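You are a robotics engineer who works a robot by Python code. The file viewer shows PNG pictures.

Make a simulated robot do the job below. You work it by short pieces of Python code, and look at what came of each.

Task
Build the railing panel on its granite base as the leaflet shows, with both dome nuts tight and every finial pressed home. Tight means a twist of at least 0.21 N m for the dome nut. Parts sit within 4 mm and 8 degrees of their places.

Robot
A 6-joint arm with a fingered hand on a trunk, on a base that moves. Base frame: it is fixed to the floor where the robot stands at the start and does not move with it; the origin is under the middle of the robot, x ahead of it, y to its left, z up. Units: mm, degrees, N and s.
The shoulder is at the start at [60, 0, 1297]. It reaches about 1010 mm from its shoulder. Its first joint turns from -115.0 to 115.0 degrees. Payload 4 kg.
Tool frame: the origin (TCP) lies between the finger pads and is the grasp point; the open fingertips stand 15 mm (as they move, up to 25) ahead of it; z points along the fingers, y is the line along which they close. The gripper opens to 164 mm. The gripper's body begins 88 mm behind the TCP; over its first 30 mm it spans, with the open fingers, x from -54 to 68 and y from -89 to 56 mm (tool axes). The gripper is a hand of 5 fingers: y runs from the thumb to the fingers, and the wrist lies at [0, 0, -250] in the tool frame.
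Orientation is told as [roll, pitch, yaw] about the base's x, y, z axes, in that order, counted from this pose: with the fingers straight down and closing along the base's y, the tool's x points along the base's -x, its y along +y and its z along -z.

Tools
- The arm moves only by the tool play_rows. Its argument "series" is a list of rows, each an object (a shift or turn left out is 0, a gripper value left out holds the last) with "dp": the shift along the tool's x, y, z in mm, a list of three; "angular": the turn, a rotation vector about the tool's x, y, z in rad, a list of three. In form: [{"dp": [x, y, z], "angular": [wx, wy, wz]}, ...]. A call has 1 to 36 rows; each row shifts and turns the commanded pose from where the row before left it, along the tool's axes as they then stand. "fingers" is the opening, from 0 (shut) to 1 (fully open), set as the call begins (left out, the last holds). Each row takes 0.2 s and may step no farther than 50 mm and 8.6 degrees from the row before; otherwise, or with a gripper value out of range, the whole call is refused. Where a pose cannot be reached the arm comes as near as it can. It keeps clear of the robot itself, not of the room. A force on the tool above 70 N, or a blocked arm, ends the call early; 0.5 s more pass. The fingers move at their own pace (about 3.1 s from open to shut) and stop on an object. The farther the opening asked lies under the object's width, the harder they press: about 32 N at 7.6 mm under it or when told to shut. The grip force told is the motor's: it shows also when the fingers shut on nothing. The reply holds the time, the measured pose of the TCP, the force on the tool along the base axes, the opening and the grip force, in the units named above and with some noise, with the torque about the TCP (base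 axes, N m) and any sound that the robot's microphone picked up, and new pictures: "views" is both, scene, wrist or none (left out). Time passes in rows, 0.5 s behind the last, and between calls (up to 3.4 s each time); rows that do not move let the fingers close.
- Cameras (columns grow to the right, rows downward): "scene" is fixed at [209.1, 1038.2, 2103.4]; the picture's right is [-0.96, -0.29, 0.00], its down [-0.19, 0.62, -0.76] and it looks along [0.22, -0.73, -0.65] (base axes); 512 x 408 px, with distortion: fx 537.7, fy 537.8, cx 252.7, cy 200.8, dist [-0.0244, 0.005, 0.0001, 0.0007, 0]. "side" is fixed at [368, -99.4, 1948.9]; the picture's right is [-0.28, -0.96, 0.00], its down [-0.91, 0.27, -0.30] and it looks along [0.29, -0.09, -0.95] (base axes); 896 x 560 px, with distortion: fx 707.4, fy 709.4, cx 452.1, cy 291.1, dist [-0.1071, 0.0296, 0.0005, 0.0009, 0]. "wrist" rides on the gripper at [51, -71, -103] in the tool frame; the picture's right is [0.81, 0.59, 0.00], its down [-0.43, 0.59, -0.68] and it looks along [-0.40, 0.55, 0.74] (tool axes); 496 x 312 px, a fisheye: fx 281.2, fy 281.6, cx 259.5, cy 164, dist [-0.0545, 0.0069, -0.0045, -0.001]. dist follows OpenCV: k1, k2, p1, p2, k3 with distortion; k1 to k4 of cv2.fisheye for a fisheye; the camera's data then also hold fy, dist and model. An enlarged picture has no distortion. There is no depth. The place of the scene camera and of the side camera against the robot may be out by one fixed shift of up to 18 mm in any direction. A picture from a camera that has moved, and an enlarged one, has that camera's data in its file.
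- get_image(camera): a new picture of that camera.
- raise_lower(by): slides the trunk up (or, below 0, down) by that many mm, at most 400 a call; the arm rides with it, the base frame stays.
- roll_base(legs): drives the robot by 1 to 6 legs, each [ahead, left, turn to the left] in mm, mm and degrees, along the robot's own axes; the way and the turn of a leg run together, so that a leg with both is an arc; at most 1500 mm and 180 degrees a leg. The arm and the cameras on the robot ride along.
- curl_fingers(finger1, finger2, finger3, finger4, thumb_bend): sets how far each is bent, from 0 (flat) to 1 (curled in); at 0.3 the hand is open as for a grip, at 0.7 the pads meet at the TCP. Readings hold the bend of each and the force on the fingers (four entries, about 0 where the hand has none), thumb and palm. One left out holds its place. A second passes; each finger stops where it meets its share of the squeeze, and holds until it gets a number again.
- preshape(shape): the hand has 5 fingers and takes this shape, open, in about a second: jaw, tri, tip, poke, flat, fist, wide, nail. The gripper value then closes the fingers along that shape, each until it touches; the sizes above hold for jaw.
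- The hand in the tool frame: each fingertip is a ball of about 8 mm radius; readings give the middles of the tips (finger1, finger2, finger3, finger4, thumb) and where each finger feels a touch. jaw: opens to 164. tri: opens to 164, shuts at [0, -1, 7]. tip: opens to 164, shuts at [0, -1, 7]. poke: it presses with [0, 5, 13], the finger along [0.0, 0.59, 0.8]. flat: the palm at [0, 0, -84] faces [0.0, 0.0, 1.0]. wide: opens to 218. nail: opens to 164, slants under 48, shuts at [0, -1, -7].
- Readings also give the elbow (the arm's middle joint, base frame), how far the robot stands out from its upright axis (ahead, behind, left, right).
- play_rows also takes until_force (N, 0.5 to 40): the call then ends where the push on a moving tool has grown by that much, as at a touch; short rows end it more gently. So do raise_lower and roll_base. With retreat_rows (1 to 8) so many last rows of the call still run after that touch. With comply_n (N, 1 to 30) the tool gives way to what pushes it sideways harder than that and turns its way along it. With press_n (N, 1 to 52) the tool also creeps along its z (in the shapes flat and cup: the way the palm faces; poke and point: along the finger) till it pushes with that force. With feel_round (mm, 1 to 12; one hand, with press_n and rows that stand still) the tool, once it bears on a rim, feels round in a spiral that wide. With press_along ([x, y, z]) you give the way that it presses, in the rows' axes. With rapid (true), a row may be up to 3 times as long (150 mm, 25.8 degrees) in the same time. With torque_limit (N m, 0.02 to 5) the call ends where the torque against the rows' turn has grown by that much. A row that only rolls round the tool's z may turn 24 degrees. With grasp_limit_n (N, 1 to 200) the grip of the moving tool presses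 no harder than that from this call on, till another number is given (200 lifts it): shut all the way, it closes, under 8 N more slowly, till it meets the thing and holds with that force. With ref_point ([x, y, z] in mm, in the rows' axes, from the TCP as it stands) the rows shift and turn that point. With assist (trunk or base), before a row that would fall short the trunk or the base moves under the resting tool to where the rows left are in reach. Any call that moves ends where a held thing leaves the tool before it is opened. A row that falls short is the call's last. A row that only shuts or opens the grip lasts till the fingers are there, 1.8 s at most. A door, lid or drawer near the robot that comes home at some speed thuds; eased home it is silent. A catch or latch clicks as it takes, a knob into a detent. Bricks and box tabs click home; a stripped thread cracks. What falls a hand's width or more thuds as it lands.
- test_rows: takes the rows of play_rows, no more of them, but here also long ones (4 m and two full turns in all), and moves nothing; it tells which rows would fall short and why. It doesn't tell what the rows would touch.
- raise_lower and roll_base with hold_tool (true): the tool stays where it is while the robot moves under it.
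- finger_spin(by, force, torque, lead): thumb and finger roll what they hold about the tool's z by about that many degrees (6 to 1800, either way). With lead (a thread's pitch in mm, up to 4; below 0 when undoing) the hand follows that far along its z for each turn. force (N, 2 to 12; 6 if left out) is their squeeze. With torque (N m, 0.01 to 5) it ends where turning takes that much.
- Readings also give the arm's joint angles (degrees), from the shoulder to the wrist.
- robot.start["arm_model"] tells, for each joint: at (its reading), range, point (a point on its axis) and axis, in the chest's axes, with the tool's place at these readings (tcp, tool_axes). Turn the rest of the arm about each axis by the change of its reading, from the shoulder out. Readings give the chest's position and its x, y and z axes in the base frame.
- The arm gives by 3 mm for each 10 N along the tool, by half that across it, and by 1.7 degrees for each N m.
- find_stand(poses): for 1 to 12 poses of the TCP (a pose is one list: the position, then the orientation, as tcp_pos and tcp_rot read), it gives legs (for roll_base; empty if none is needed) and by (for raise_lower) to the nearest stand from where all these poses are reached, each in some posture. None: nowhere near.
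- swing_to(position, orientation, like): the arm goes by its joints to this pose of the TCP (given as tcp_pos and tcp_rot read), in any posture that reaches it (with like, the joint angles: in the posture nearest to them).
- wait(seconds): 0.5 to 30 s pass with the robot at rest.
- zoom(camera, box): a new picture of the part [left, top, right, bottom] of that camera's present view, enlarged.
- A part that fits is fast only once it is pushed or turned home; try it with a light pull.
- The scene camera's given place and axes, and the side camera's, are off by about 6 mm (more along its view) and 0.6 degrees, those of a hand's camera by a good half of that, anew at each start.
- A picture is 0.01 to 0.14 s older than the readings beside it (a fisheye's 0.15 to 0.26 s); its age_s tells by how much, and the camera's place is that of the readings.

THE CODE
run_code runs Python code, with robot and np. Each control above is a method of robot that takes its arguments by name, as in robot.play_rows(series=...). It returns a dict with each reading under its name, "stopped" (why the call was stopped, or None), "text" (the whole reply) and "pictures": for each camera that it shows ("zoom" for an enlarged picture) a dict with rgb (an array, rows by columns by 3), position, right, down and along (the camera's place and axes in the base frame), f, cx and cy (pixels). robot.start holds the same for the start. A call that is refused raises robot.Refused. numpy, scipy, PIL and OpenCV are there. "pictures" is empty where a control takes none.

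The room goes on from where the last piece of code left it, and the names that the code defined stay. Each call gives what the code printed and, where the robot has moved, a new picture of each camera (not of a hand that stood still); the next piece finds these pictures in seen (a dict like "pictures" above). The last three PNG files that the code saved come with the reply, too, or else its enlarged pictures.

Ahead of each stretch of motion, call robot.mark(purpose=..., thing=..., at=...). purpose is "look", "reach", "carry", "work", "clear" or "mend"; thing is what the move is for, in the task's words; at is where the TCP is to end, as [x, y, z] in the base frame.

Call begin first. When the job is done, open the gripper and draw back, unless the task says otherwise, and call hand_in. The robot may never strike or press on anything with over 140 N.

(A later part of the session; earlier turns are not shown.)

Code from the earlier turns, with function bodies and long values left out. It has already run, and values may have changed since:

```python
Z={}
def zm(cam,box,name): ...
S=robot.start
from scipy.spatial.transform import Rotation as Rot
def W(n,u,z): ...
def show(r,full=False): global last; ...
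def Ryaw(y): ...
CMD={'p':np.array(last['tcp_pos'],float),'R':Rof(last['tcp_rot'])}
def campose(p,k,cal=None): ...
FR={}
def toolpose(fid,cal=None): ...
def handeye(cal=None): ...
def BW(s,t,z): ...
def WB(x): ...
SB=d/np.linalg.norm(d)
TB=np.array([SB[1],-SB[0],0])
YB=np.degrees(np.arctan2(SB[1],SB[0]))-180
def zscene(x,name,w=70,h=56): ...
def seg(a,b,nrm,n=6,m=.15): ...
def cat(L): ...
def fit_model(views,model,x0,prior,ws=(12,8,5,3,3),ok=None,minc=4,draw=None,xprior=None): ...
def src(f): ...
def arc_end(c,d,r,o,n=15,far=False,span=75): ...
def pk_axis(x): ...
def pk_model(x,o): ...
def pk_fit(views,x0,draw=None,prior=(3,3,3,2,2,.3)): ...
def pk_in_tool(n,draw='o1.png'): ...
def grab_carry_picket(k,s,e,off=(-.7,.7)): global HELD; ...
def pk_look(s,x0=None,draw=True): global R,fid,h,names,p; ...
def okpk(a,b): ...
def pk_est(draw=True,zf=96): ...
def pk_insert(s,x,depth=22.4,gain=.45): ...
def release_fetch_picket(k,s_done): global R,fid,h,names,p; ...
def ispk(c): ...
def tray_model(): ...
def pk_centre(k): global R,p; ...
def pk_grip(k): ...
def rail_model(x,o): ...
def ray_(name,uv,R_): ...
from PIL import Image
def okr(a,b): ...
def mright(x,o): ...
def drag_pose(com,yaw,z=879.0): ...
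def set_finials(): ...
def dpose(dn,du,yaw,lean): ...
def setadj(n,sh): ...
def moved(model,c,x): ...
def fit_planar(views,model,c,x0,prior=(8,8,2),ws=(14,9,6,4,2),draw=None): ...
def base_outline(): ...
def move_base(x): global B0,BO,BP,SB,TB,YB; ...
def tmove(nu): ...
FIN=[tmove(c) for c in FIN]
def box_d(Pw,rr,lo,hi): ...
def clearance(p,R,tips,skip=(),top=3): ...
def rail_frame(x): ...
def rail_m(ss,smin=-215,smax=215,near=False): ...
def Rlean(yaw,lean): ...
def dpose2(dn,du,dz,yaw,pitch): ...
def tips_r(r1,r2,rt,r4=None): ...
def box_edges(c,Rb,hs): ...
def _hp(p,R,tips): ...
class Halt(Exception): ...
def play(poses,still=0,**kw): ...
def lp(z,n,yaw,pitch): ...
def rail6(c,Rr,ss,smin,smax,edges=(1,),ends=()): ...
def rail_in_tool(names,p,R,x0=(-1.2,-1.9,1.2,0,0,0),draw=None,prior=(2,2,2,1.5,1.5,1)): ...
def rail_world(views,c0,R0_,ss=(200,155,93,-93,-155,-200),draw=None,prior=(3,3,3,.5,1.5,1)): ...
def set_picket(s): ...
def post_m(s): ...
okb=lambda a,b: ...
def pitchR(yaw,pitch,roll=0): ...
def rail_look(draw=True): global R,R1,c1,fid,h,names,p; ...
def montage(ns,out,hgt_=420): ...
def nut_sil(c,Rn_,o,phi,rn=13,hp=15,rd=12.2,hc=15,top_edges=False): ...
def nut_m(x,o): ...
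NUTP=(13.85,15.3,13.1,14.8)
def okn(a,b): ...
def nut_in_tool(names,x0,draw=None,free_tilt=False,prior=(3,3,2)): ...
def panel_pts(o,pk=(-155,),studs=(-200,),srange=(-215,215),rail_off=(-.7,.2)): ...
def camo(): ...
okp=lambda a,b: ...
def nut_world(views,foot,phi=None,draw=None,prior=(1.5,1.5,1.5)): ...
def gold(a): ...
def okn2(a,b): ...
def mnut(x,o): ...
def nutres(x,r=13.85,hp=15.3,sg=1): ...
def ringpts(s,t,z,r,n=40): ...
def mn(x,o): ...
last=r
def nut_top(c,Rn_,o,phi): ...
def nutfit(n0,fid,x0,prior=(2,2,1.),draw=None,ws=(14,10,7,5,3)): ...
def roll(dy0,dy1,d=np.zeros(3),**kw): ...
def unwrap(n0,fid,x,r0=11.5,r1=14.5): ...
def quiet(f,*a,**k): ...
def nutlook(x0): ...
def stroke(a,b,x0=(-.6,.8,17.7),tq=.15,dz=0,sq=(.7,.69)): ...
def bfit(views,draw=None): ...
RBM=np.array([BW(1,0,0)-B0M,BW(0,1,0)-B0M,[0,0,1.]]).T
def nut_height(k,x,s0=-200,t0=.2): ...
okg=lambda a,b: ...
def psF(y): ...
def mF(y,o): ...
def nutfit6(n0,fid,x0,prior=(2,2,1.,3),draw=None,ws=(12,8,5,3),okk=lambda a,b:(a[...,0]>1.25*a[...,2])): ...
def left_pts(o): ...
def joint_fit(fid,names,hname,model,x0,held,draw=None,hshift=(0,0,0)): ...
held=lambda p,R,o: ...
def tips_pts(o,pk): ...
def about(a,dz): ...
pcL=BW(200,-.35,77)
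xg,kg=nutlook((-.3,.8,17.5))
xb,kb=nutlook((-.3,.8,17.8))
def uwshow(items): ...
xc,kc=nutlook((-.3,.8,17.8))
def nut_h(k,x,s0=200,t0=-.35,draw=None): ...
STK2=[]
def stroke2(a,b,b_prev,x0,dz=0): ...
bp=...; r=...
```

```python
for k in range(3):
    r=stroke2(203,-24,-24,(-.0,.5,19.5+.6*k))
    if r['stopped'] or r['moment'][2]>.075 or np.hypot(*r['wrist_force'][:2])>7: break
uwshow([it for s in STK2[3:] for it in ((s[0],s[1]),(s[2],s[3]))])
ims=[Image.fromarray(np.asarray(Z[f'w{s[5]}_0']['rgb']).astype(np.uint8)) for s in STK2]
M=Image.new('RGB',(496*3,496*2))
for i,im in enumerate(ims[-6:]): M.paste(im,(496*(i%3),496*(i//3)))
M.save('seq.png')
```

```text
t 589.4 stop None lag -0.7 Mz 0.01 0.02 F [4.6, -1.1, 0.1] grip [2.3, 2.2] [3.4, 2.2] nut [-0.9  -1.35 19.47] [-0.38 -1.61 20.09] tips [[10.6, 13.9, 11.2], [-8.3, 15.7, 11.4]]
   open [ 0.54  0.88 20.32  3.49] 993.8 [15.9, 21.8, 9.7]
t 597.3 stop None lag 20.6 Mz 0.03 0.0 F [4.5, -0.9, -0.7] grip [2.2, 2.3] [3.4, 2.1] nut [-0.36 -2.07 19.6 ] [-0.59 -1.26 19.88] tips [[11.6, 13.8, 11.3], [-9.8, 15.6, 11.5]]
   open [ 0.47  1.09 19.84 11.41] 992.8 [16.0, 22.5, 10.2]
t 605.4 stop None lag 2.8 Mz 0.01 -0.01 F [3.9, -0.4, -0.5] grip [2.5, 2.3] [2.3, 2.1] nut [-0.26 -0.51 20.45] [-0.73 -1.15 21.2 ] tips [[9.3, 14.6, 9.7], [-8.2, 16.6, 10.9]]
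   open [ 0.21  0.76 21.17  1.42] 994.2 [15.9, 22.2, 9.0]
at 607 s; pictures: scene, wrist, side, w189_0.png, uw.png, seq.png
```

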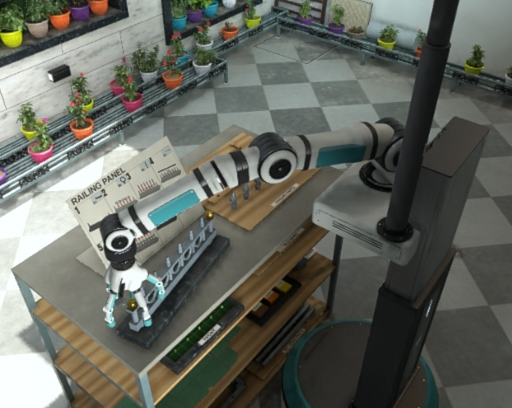

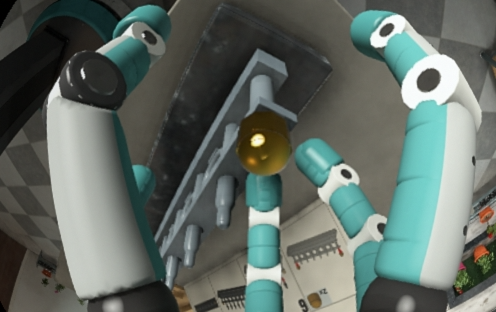

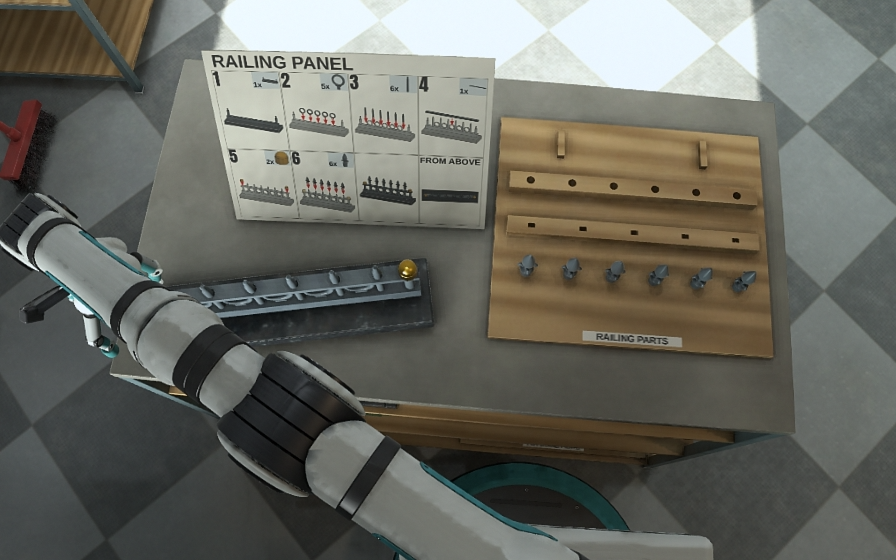

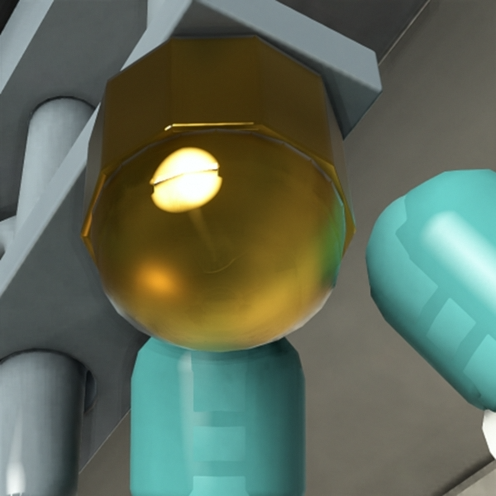

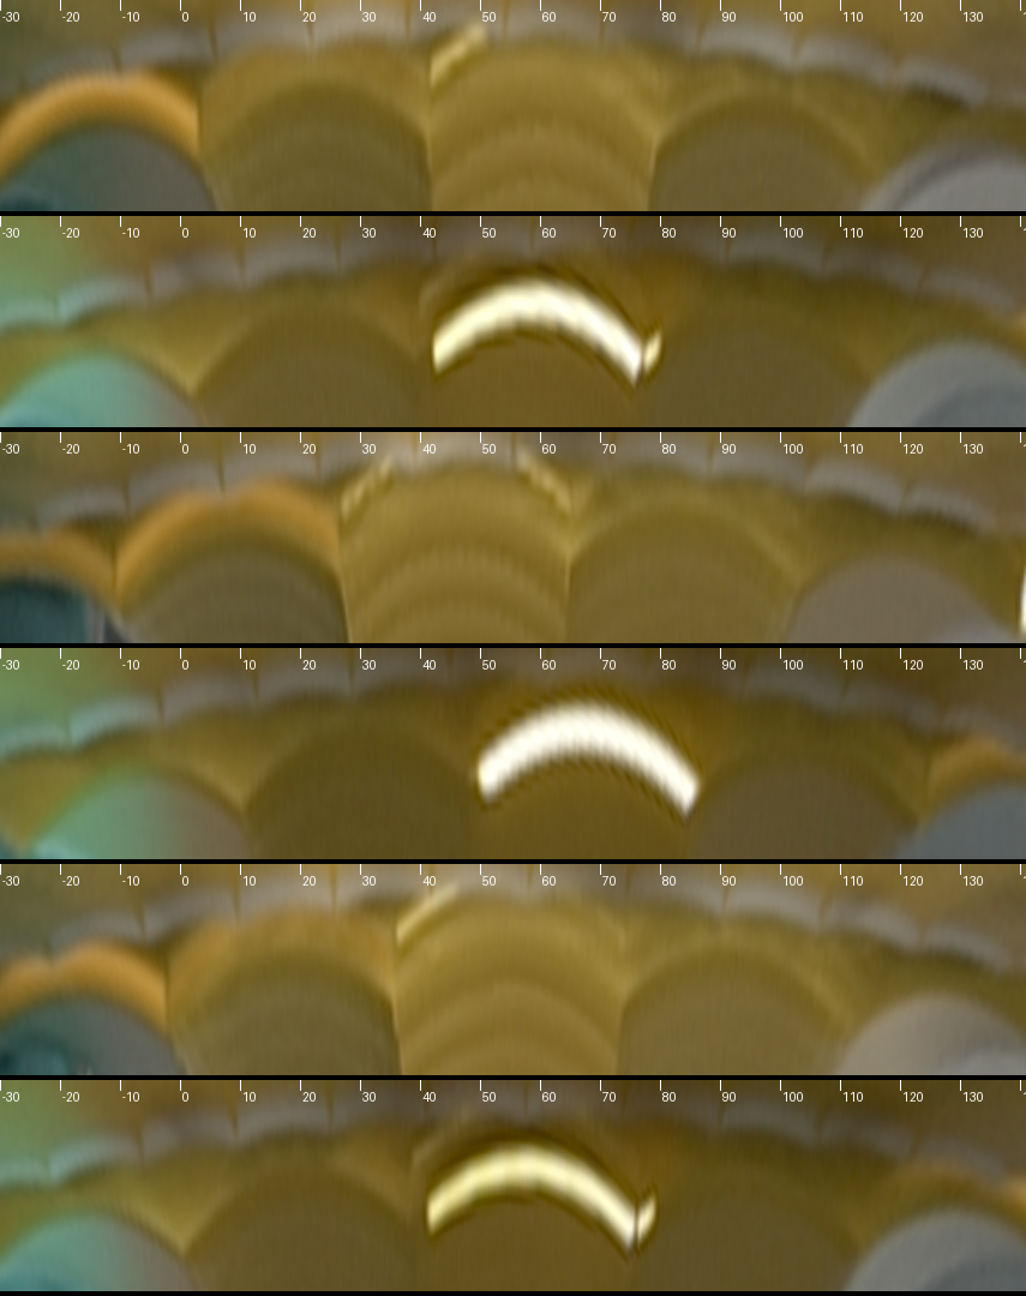

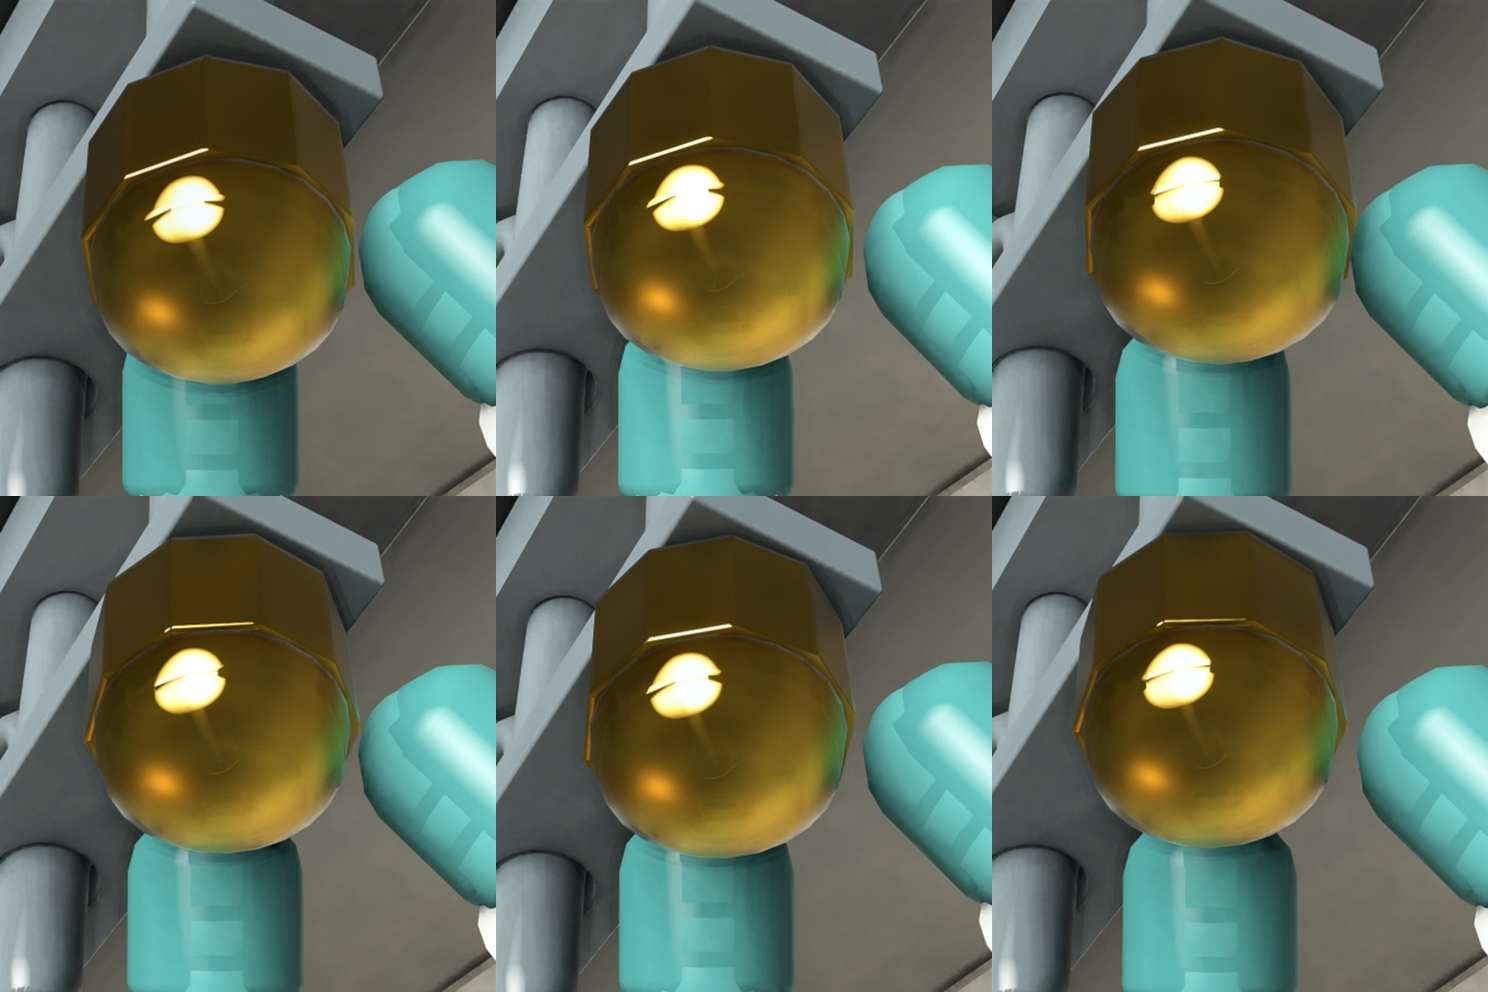

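```python
r=stroke2(203,-24,-24,(-.0,.5,21.0),dz=-.5)
uwshow([it for s in STK2[-1:] for it in ((s[0],s[1]),(s[2],s[3]))])
zscene(BW(200,0,65),'hA',30,24)
```

```text
t 613.1 stop None lag 6.9 Mz 0.0 0.02 F [3.7, -0.9, 0.8] grip [2.3, 2.3] [2.2, 2.1] nut [ 0.3  -1.73 21.18] [ 0.37 -1.46 21.88] tips [[10.5, 14.3, 10.2], [-10.5, 15.1, 9.5]]
   open [ 1.15  1.92 21.18 -3.68] 993.0 [15.5, 20.1, 8.7]
at 614 s; pictures: scene, wrist, side, w192_0.png, uw.png, hA.png
```

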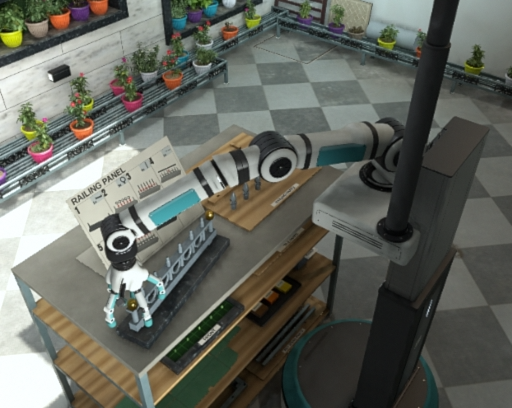

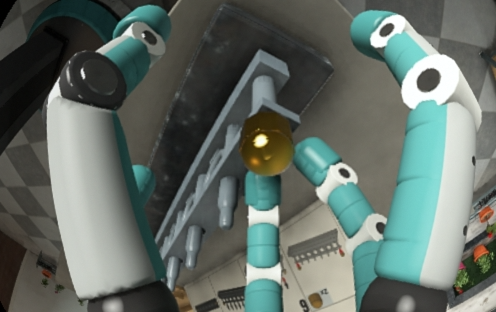

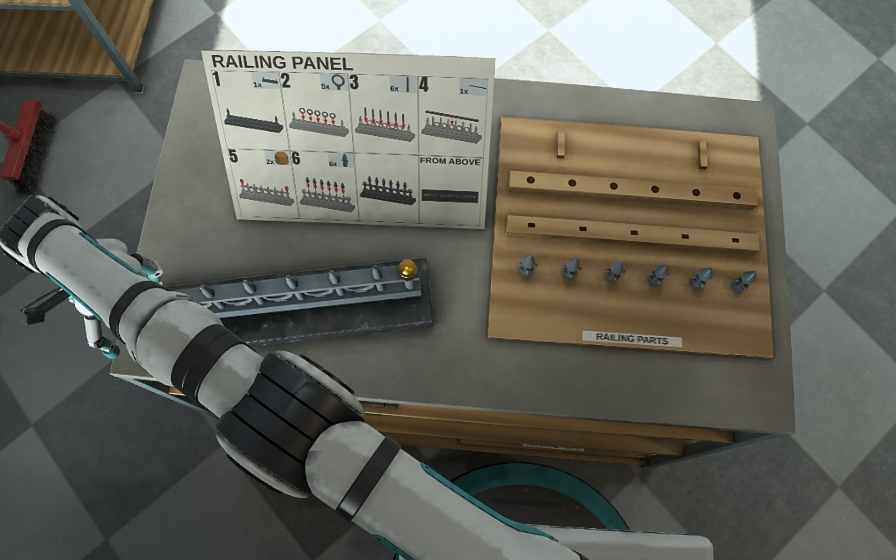

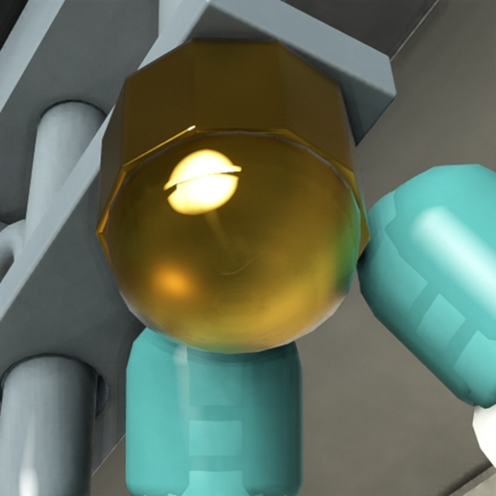

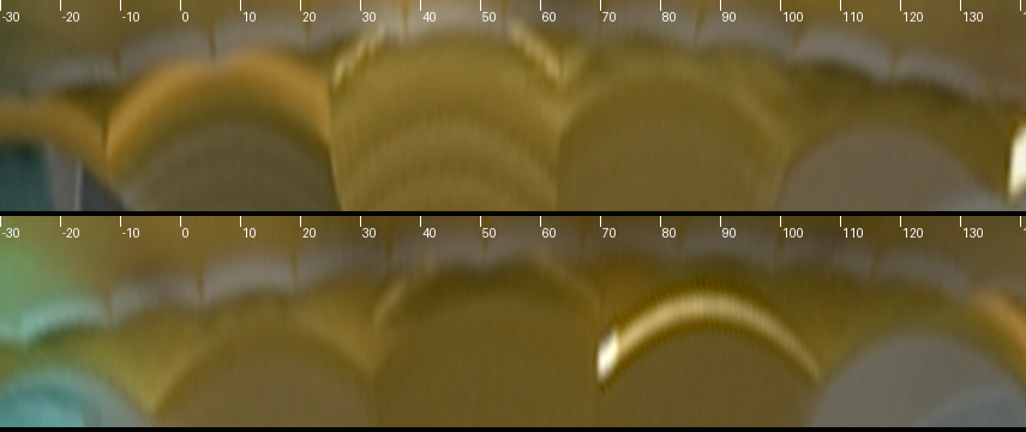

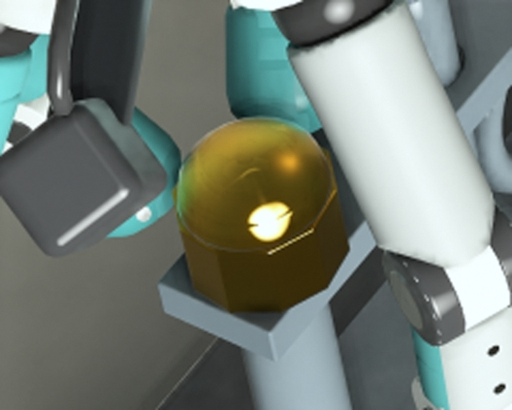

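```python
r=stroke2(160,-24,-24,(.3,.5,21.5),dz=-.3)
uwshow([it for s in STK2[-1:] for it in ((s[0],s[1]),(s[2],s[3]))])
zscene(BW(200,0,65),'hA',30,24)
```

```text
t 620.1 stop None lag 4.8 Mz 0.04 0.02 F [3.6, -0.3, 0.2] grip [2.0, 2.1] [2.1, 2.5] nut [-1.69 -1.12 21.99] [-0.1  -1.25 21.14] tips [[10.6, 15.4, 11.1], [-9.0, 14.8, 10.6]]
   open [ 0.13  1.   21.3  -1.92] 993.4 [15.9, 23.1, 9.7]
at 621 s; pictures: scene, wrist, side, w195_0.png, uw.png, hA.png
```

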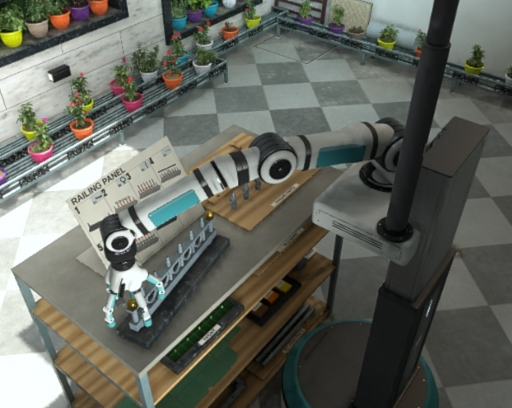

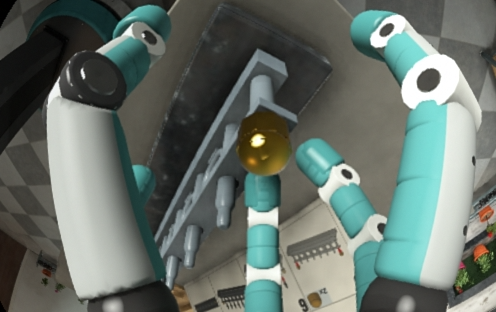

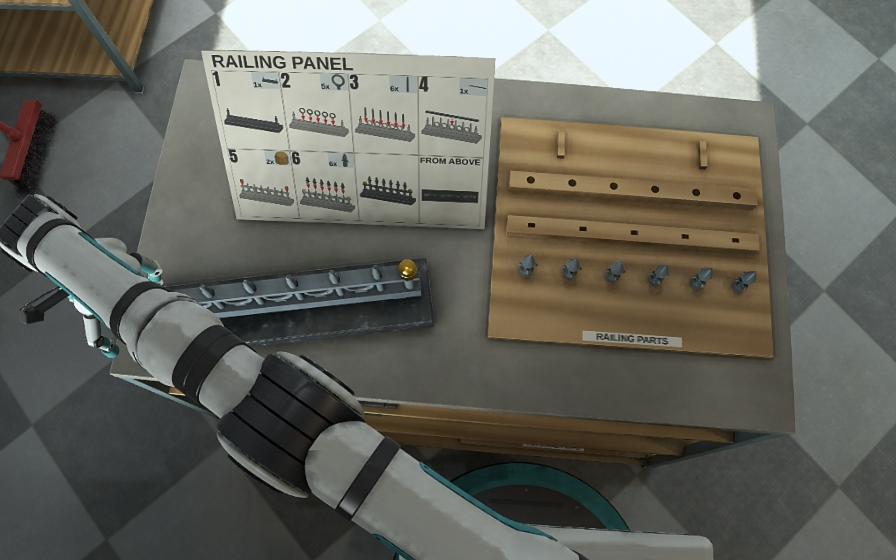

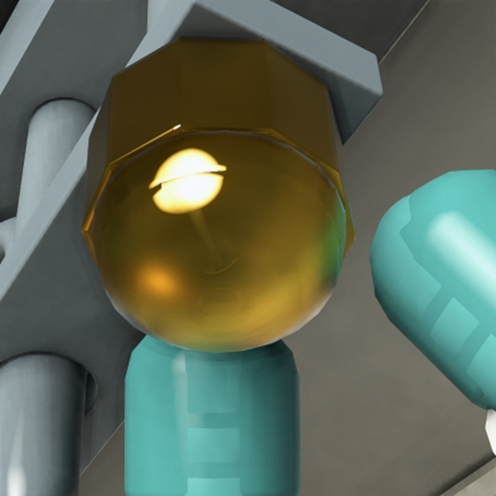

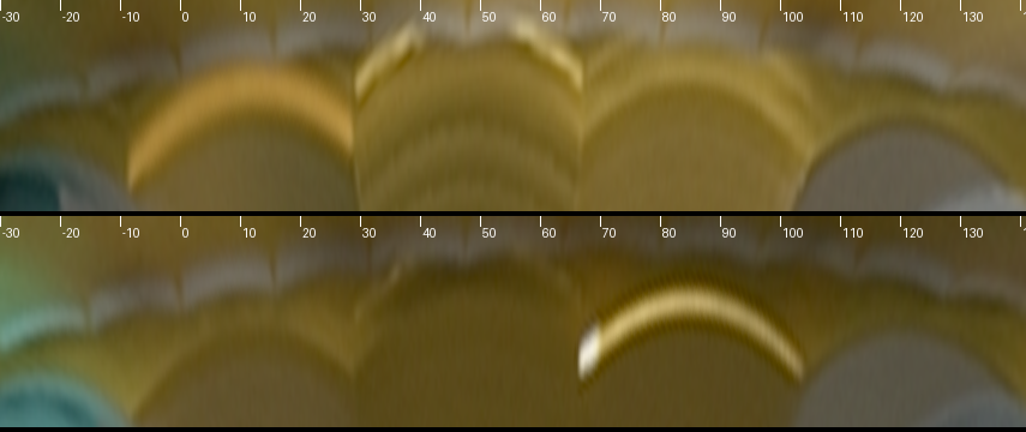

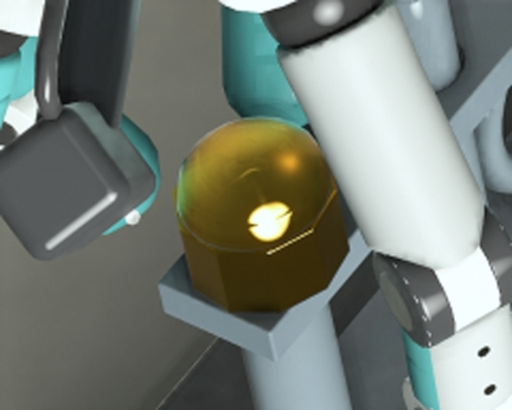

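```python
p0=CMD['p'].copy(); d=CMD['R']@np.array([.4,.2,3.3])
for dy in (4,5,6,7): print(dy,clearance(pcL-[0,0,2],Ryaw(YB+dy),tips_r(118,25,25),skip=('postL',),top=1),clearance(pcL-[0,0,2],Ryaw(YB+dy),tips_r(104,21,21),skip=('postL',),top=1))
ps=[(p0,Ryaw(YB-24))]*4+[(p0+d*k,Ryaw(YB-24+30*k)) for k in (.1,.3,.55,.8,1)]
r=play(ps,fingers=.21,grasp_limit_n=25); print(r['fingertips'],r['bend'])
xa,ka=nutlook((-.3,.8,18)); print(xa)
```

```text
4 [('set93', 12.1)] [('set93', 10.7)]
5 [('set93', 10.2)] [('set93', 8.9)]
6 [('set93', 8.4)] [('set93', 7.1)]
7 [('set93', 6.6)] [('set93', 5.3)]
t 625.0 stop None | nuz [630.32 511.26 990.  ] rot [0.1, -0.1, -94.0] F [ 0.01 -0.32  0.2 ] M [-0.02, 0.01, 0.03] w 34.3 grip 0.1 [0.0, 0.0, 0.0, 0.1, 0.0, 0.1]
    ["joints allow a turn about the tool's z of: [120.0, -210.0]"]
    cmd [630.07 507.68 986.11] meas-cmd [0.25 3.59 3.89]
[[112.7, -37.4, -11.3], [15.6, 19.0, 7.7], [-15.2, 19.7, 6.4], [-111.3, -36.5, -8.9], [0.9, -25.1, 5.4]] [0.0, 0.62, 0.62, 0.0, 0.61]
[ 0.2   0.07 18.82 40.4 ]
at 625 s; pictures: scene, wrist, side, w196_0.png
```

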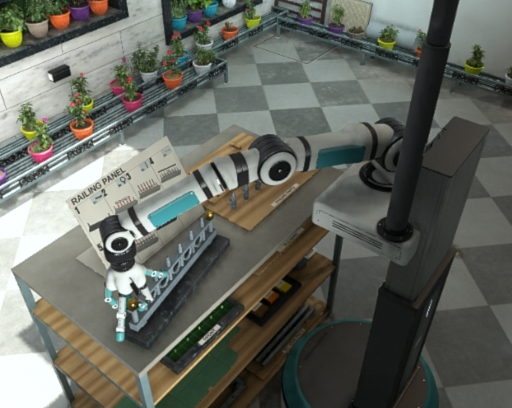

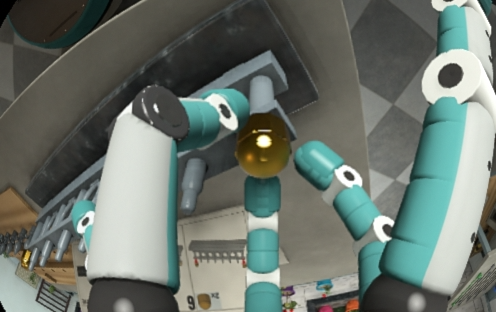

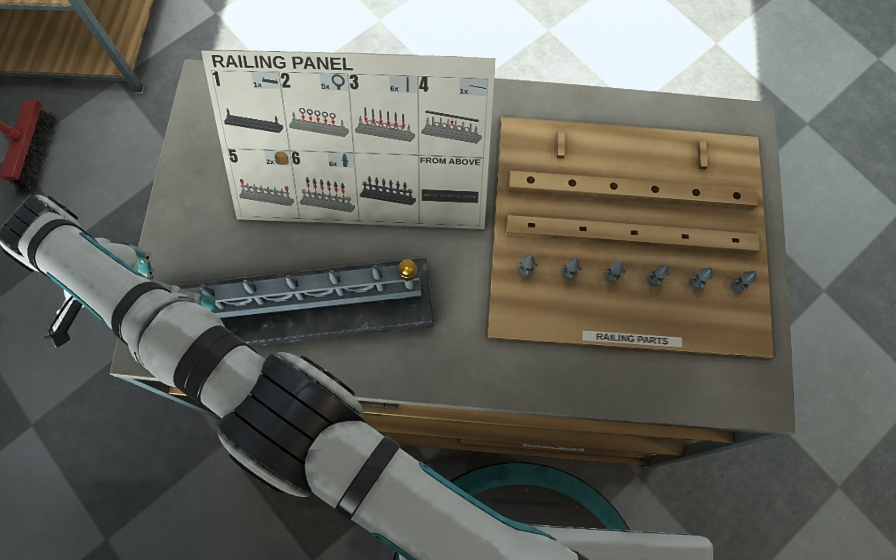

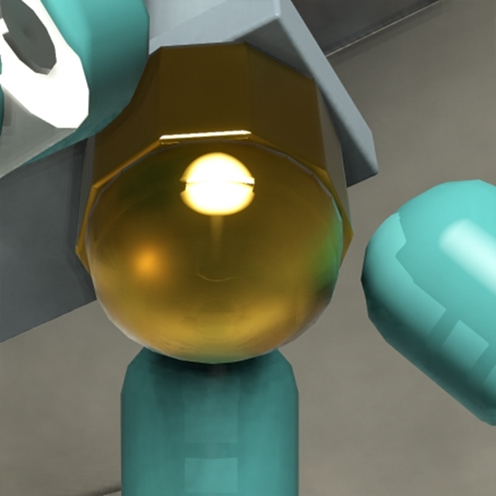

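```python
p0=CMD['p'].copy(); d=CMD['R']@np.array([.6,-.5,1.0])
r=play([(p0+d,CMD['R'])],still=3,fingers=0,grasp_limit_n=25); print(r['fingertips'],r['bend']); m0=r['moment'][2]
xa,ka=nutlook((-.3,.8,17.5)); print(xa)
assert np.hypot(*r['wrist_force'][:2])<7
p0=CMD['p'].copy(); e=Ryaw(YB-20)@np.array([.6,0,0])
r=play([(p0+e*a/32,Ryaw(YB+6-a)) for a in np.linspace(0,32,10)[1:]],torque_limit=.36); print(r['text'][:560])
xb,kb=nutlook((-.3,.8,17.5)); print(xb)
```

```text
t 626.8 stop None | nuz [630.54 510.39 988.9 ] rot [0.2, -0.1, -94.1] F [ 0.9   2.15 -1.1 ] M [0.03, -0.04, -0.06] w 23.3 grip 25.3 [0.2, 15.2, 13.8, 0.0, 21.5, 0.0]
    ['mean force: [0.48, 0.48, 0.14]', 'touch: [-, [8.8, 11.3, 5.9], [-7.5, 11.4, 5.6], -, [0.6, -12.2, 4.3]]', "joints allow a turn about the tool's z of: [120.0, -210.0]"]
    cmd [629.42 508.11 985.11] meas-cmd [1.12 2.28 3.79]
[[100.8, -32.3, -0.1], [11.0, 13.5, 6.4], [-11.0, 14.9, 5.9], [-99.6, -33.0, -0.3], [0.0, -16.4, 4.3]] [0.17, 0.65, 0.65, 0.16, 0.64]
[-0.9   1.24 16.96  5.09]
t 629.0 stop None | nuz [630.41 510.44 988.9 ] rot [-0.1, 0.1, -126.0] F [ 0.34 -4.04  0.5 ] M [-0.02, -0.06, 0.22] w 23.4 grip 24.9 [0.1, 16.3, 13.5, 0.0, 21.5, 0.1]
    ['touch: [-, [9.3, 10.7, 5.7], [-6.3, 13.3, 5.8], -, [1.1, -13.0, 5.0]]', "joints allow a turn about the tool's z of: [90.0, -240.0]"]
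    cmd [629.52 508.7  985.11] meas-cmd [0.89 1.75 3.79]
time_s: 629.0
tcp_pos: [769.7, 256.0, 988.9]
tcp_rot: [-0.1, 0.1, -126.0]
wrist_force: [-1.1, -3.9, 0.5]
moment: [-0.02, -0.06, 0.22]
width: 23.4
finger_force: 24.9
shape: tip
bend: [0.17, 0.65, 0.65, 0.16, 0.64]
finger forces: [0.1, 16.3, 13.5, 0.0, 21.5, 0.1]
fingertips: [[100.8, -32.3, -0.1], [12.2, 13.8, 6.2], [-9.0, 17.4, 6.8], [-99.6, -33.0, -0.3], [0.0, -16.4, 4.3]]
touch: [-, [9.3, 10.7, 5.7], [-6.3, 13.3, 5.8], -, [1.1, -13.0, 5.0]]
joint angles: [-60.2, 75.9, 0.0, 34.3, 0.2, 69.5, 75.5]
elbow: [464.9, 1.5, 1342.5]
joints allow a turn about the 
[-0.77  2.43 17.98 12.72]
at 629 s; pictures: scene, wrist, side, w197_0.png, w198_0.png
```

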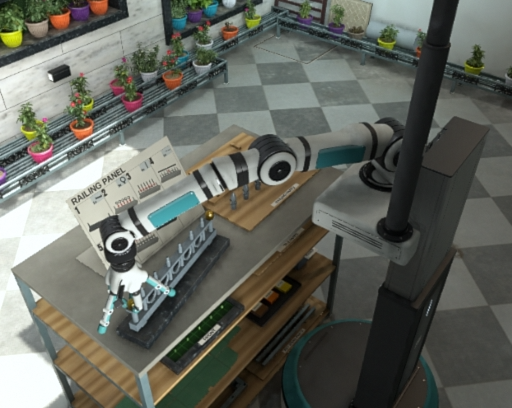

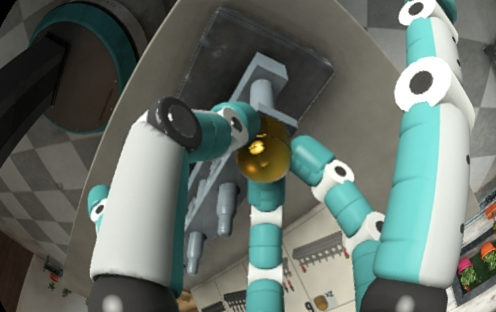

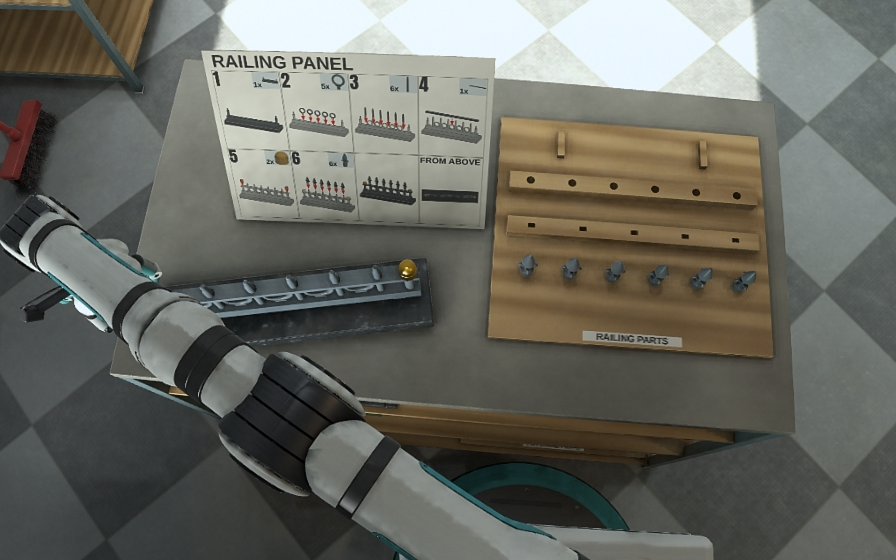

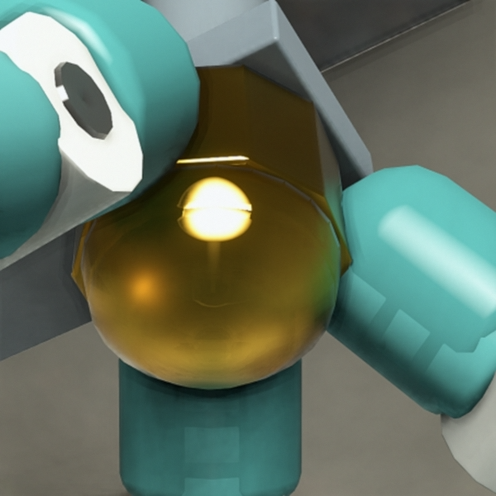

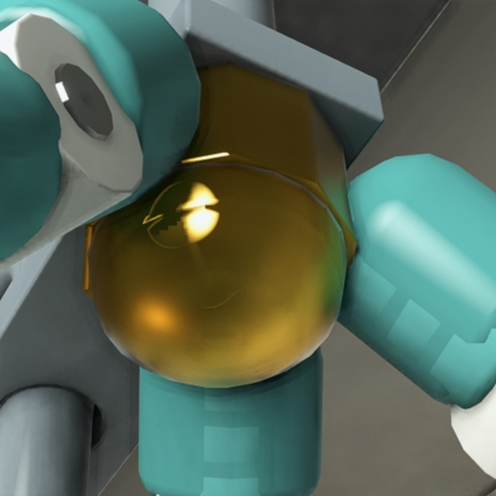

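```python
p0=CMD['p'].copy()
r=play([(p0,Ryaw(YB-26)),(p0,Ryaw(YB-26)),(p0,Ryaw(YB-21)),(p0,Ryaw(YB-11)),(p0,Ryaw(YB-5))],fingers=.21)
r=play([],still=3,fingers=0,grasp_limit_n=25)
xa,ka=nutlook((-.3,.8,17.5)); print(xa)
assert np.hypot(*r['wrist_force'][:2])<7
r=play([(p0,Ryaw(YB-5-a)) for a in np.linspace(0,21.5,8)[1:]],still=2,torque_limit=.42); print(r['text'][:600])
xb,kb=nutlook((-.3,.8,17.5)); print(xb)
```

```text
t 631.8 stop None | nuz [630.43 510.13 989.  ] rot [-0.1, 0.1, -105.3] F [-0.38  0.71  0.1 ] M [-0.04, -0.03, -0.01] w 35.4 grip 0.0 [0.0, 0.0, 0.1, 0.1, 0.0, 0.0]
    ["joints allow a turn about the tool's z of: [110.0, -220.0]"]
    cmd [629.52 508.7  985.11] meas-cmd [0.91 1.43 3.89]
t 633.4 stop None | nuz [631.12 511.13 987.9 ] rot [-0.1, 0.2, -105.4] F [ 1.34  2.11 -0.4 ] M [0.0, -0.03, -0.01] w 25.7 grip 17.1 [0.0, 9.1, 9.4, 0.0, 13.5, 0.1]
    ['mean force: [0.94, 0.41, 0.13]', 'touch: [-, [7.8, 10.9, 6.8], [-9.1, 12.6, 5.2], -, [-0.9, -12.6, 4.7]]', "joints allow a turn about the tool's z of: [110.0, -220.0]"]
    cmd [629.52 508.7  985.11] meas-cmd [1.6  2.44 2.79]
[-1.54  1.67 16.88 -9.91]
t 635.9 stop None | nuz [631.03 511.64 987.9 ] rot [0.1, 0.4, -126.3] F [ 0.01 -2.02  0.  ] M [-0.01, 0.0, 0.25] w 24.8 grip 24.6 [0.0, 14.1, 14.4, 0.1, 21.6, 0.0]
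    ['mean force: [-0.89, -1.09, 0.13]', 'touch: [-, [8.9, 9.8, 5.8], [-6.5, 14.1, 6.4], -, [0.9, -12.4, 5.7]]', "joints allow a turn about the tool's z of: [90.0, -240.0]"]
    cmd [629.52 508.7  985.11] meas-cmd [1.51 2.94 2.79]
time_s: 635.9
tcp_pos: [770.7, 256.9, 987.9]
tcp_rot: [0.1, 0.4, -126.3]
wrist_force: [-0.7, -1.9, 0.0]
mean force: [-0.89, -1.09, 0.13]
moment: [-0.01, 0.0, 0.25]
width: 24.8
finger_force: 24.6
shape: tip
bend: [0.17, 0.66, 0.65, 0.21, 0.64]
finger forces: [0.0, 14.1, 14.4, 0.1, 21.6, 0.0]
fingertips: [[99.8, -31.3, -0.1], [13.3, 12.4, 5.8], [-9.1, 17.6, 6.2], [-93.1, -30.7, 4.0], [-0.2, -16.7, 4.8]]
touch: [-, [8.9, 9.8, 5.8], [-6.5, 14.1, 6.4], -, [0.9, -12.4, 5.7]]
joint angles: [-60.2, 75.8, 0.0, 34.7, 0.0, 68.9, 76.0]
elbow: [461.4, 1.6, 1344.6]
joints allow a turn about the tool's z of:
[-1.88  2.7  17.42 11.61]
at 636 s; pictures: scene, wrist, side, w199_0.png, w200_0.png
```

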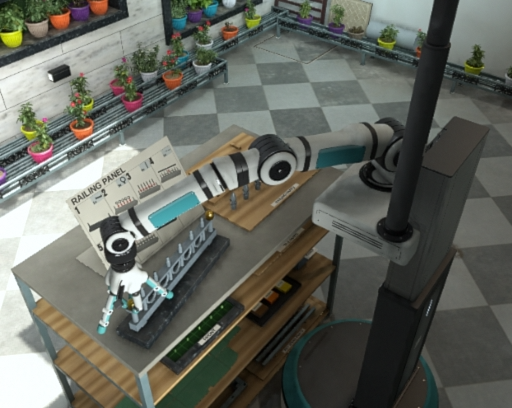

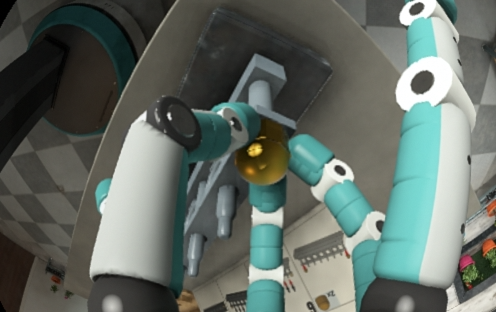

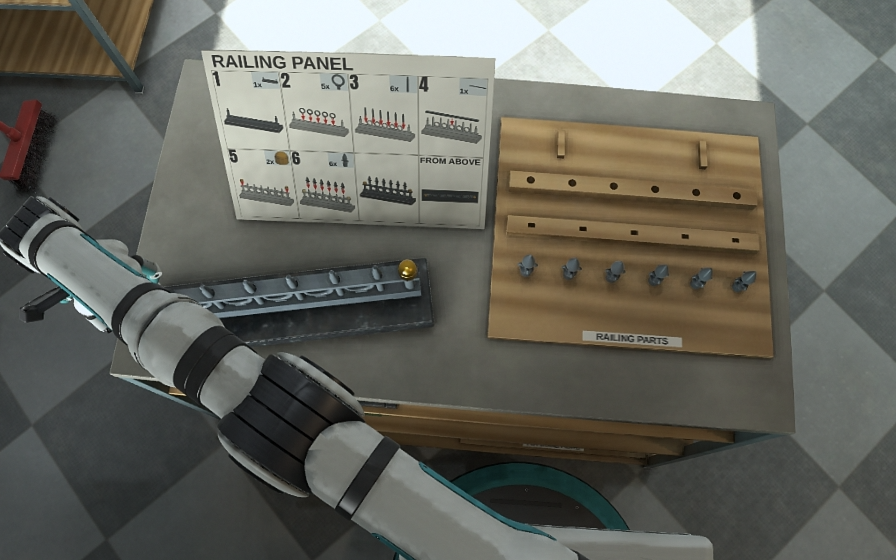

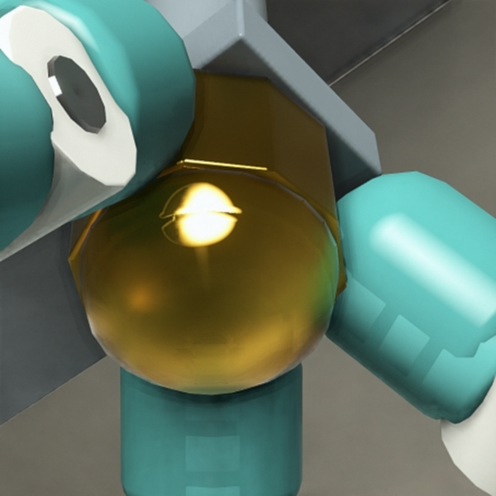

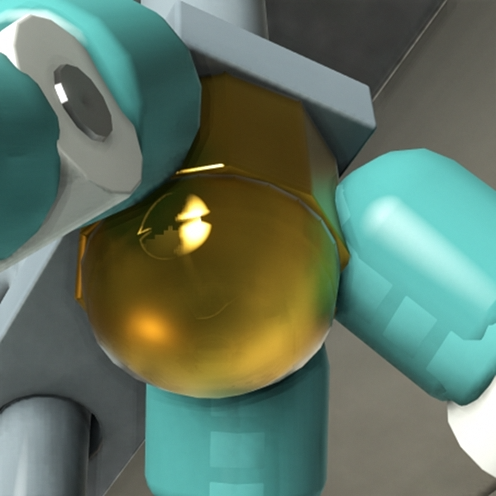

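```python
p0=CMD['p'].copy()
r=play([(p0,Ryaw(YB-26.5-a)) for a in (0,1.5,3,4.5,6)],still=1,grasp_limit_n=32); print(r['text'][:600])
xb,kb=nutlook((-1,2,17.5)); print(xb)
ms=[r['moment'][2]]
r=robot.wait(seconds=.5); ms.append(r['moment'][2]); print(ms)
```

```text
t 637.6 stop None | nuz [630.37 511.71 988.  ] rot [0.1, 0.1, -132.0] F [1.92 0.29 0.1 ] M [0.01, -0.04, 0.36] w 24.9 grip 32.4 [0.0, 19.8, 19.5, 0.0, 27.5, 0.1]
    ['touch: [-, [7.8, 9.8, 5.2], [-6.8, 12.6, 5.8], -, [1.5, -12.2, 5.2]]', "joints allow a turn about the tool's z of: [90.0, -250.0]"]
    cmd [629.52 508.7  985.11] meas-cmd [0.85 3.01 2.89]
time_s: 637.6
tcp_pos: [770.1, 257.2, 988.0]
tcp_rot: [0.1, 0.1, -132.0]
wrist_force: [1.9, -0.4, 0.1]
moment: [0.01, -0.04, 0.36]
width: 24.9
finger_force: 32.4
shape: tip
bend: [0.17, 0.66, 0.65, 0.21, 0.64]
finger forces: [0.0, 19.8, 19.5, 0.0, 27.5, 0.1]
fingertips: [[99.8, -31.3, -0.1], [11.9, 12.6, 6.1], [-9.9, 17.3, 5.4], [-93.1, -30.7, 4.0], [-0.2, -16.7, 4.8]]
touch: [-, [7.8, 9.8, 5.2], [-6.8, 12.6, 5.8], -, [1.5, -12.2, 5.2]]
joint angles: [-60.3, 76.3, 0.0, 33.8, -0.1, 69.6, 81.9]
elbow: [465.2, 3.3, 1346.0]
joints allow a turn about the tool's z of: [90.0, -250.0]
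trunk travel lef
[-2.14  2.94 17.31 10.99]
[0.36, 0.36]
at 638 s; pictures: scene, wrist, side, w201_0.png
```

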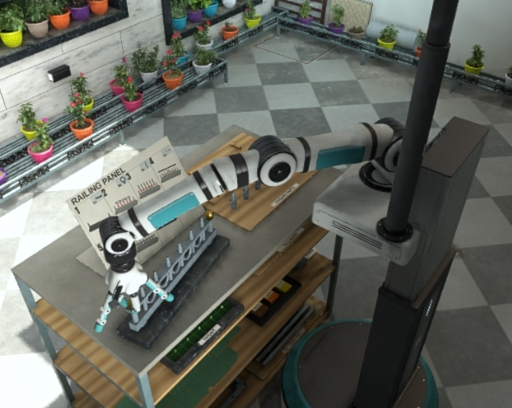

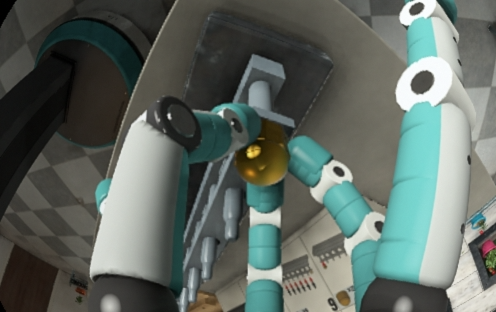

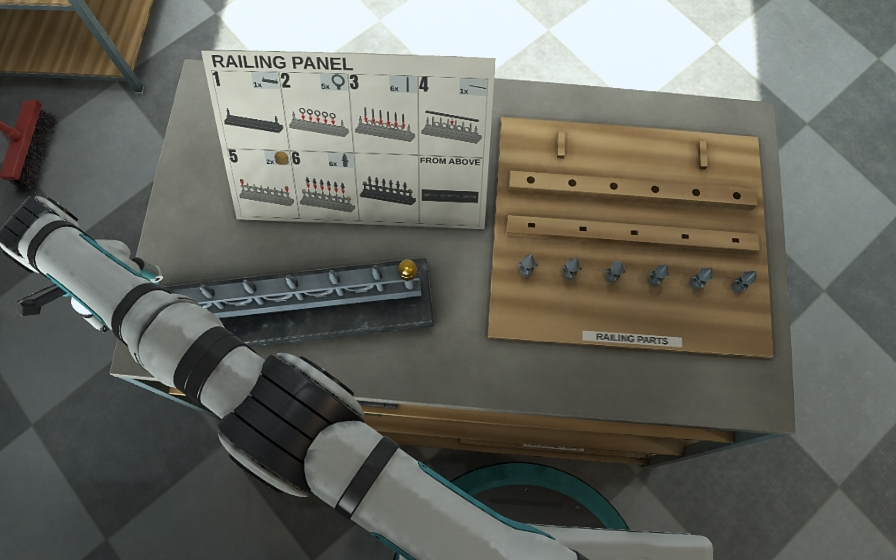

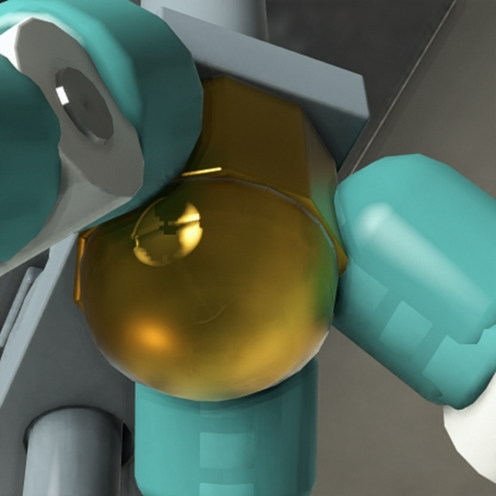

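```python
print(FIN); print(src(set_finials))
for k in range(6):
    zscene(W(FIN[k][0],FIN[k][1],893),f'hf{k}',30,24)
    p=S['pictures']['side']; o,R=campose(p,'side'); q=(W(FIN[k][0],FIN[k][1],893)-o)@R; a=q[:2]/q[2]; rr=a@a; a=a*(1-.1071*rr+.0296*rr*rr); u,v=p['cx']+p['f']*a[0],p['cy']+p['f']*a[1]
    zm('side',[int(u-32),int(v-20),int(u+32),int(v+20)],f'sf{k}'); setadj(f'sf{k}',(.38,.67))
M=Image.new('RGB',(512*3,410*2))
for k in range(6): M.paste(Image.fromarray(np.asarray(Z[f'hf{k}']['rgb']).astype(np.uint8)),(512*(k%3),410*(k//3)))
M.save('m1.png')
M=Image.new('RGB',(500*3,563*2))
for k in range(6): M.paste(Image.fromarray(np.asarray(Z[f'sf{k}']['rgb']).astype(np.uint8)).crop((198,0,698,563)),(500*(k%3),563*(k//3)))
M.save('m2.png')
zm('side',[298,148,490,228],'leaf')
```

```text
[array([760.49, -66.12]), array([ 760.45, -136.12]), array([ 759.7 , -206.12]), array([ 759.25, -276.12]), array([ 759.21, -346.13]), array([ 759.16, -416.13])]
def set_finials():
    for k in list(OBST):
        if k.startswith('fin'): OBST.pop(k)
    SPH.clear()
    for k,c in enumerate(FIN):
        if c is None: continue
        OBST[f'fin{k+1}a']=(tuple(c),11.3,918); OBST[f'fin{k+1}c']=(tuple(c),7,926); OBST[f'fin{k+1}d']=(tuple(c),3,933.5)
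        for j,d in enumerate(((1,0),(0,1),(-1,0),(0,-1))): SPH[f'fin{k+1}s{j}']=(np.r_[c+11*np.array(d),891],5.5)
at 638 s; pictures: m1.png, m2.png, leaf.png
```

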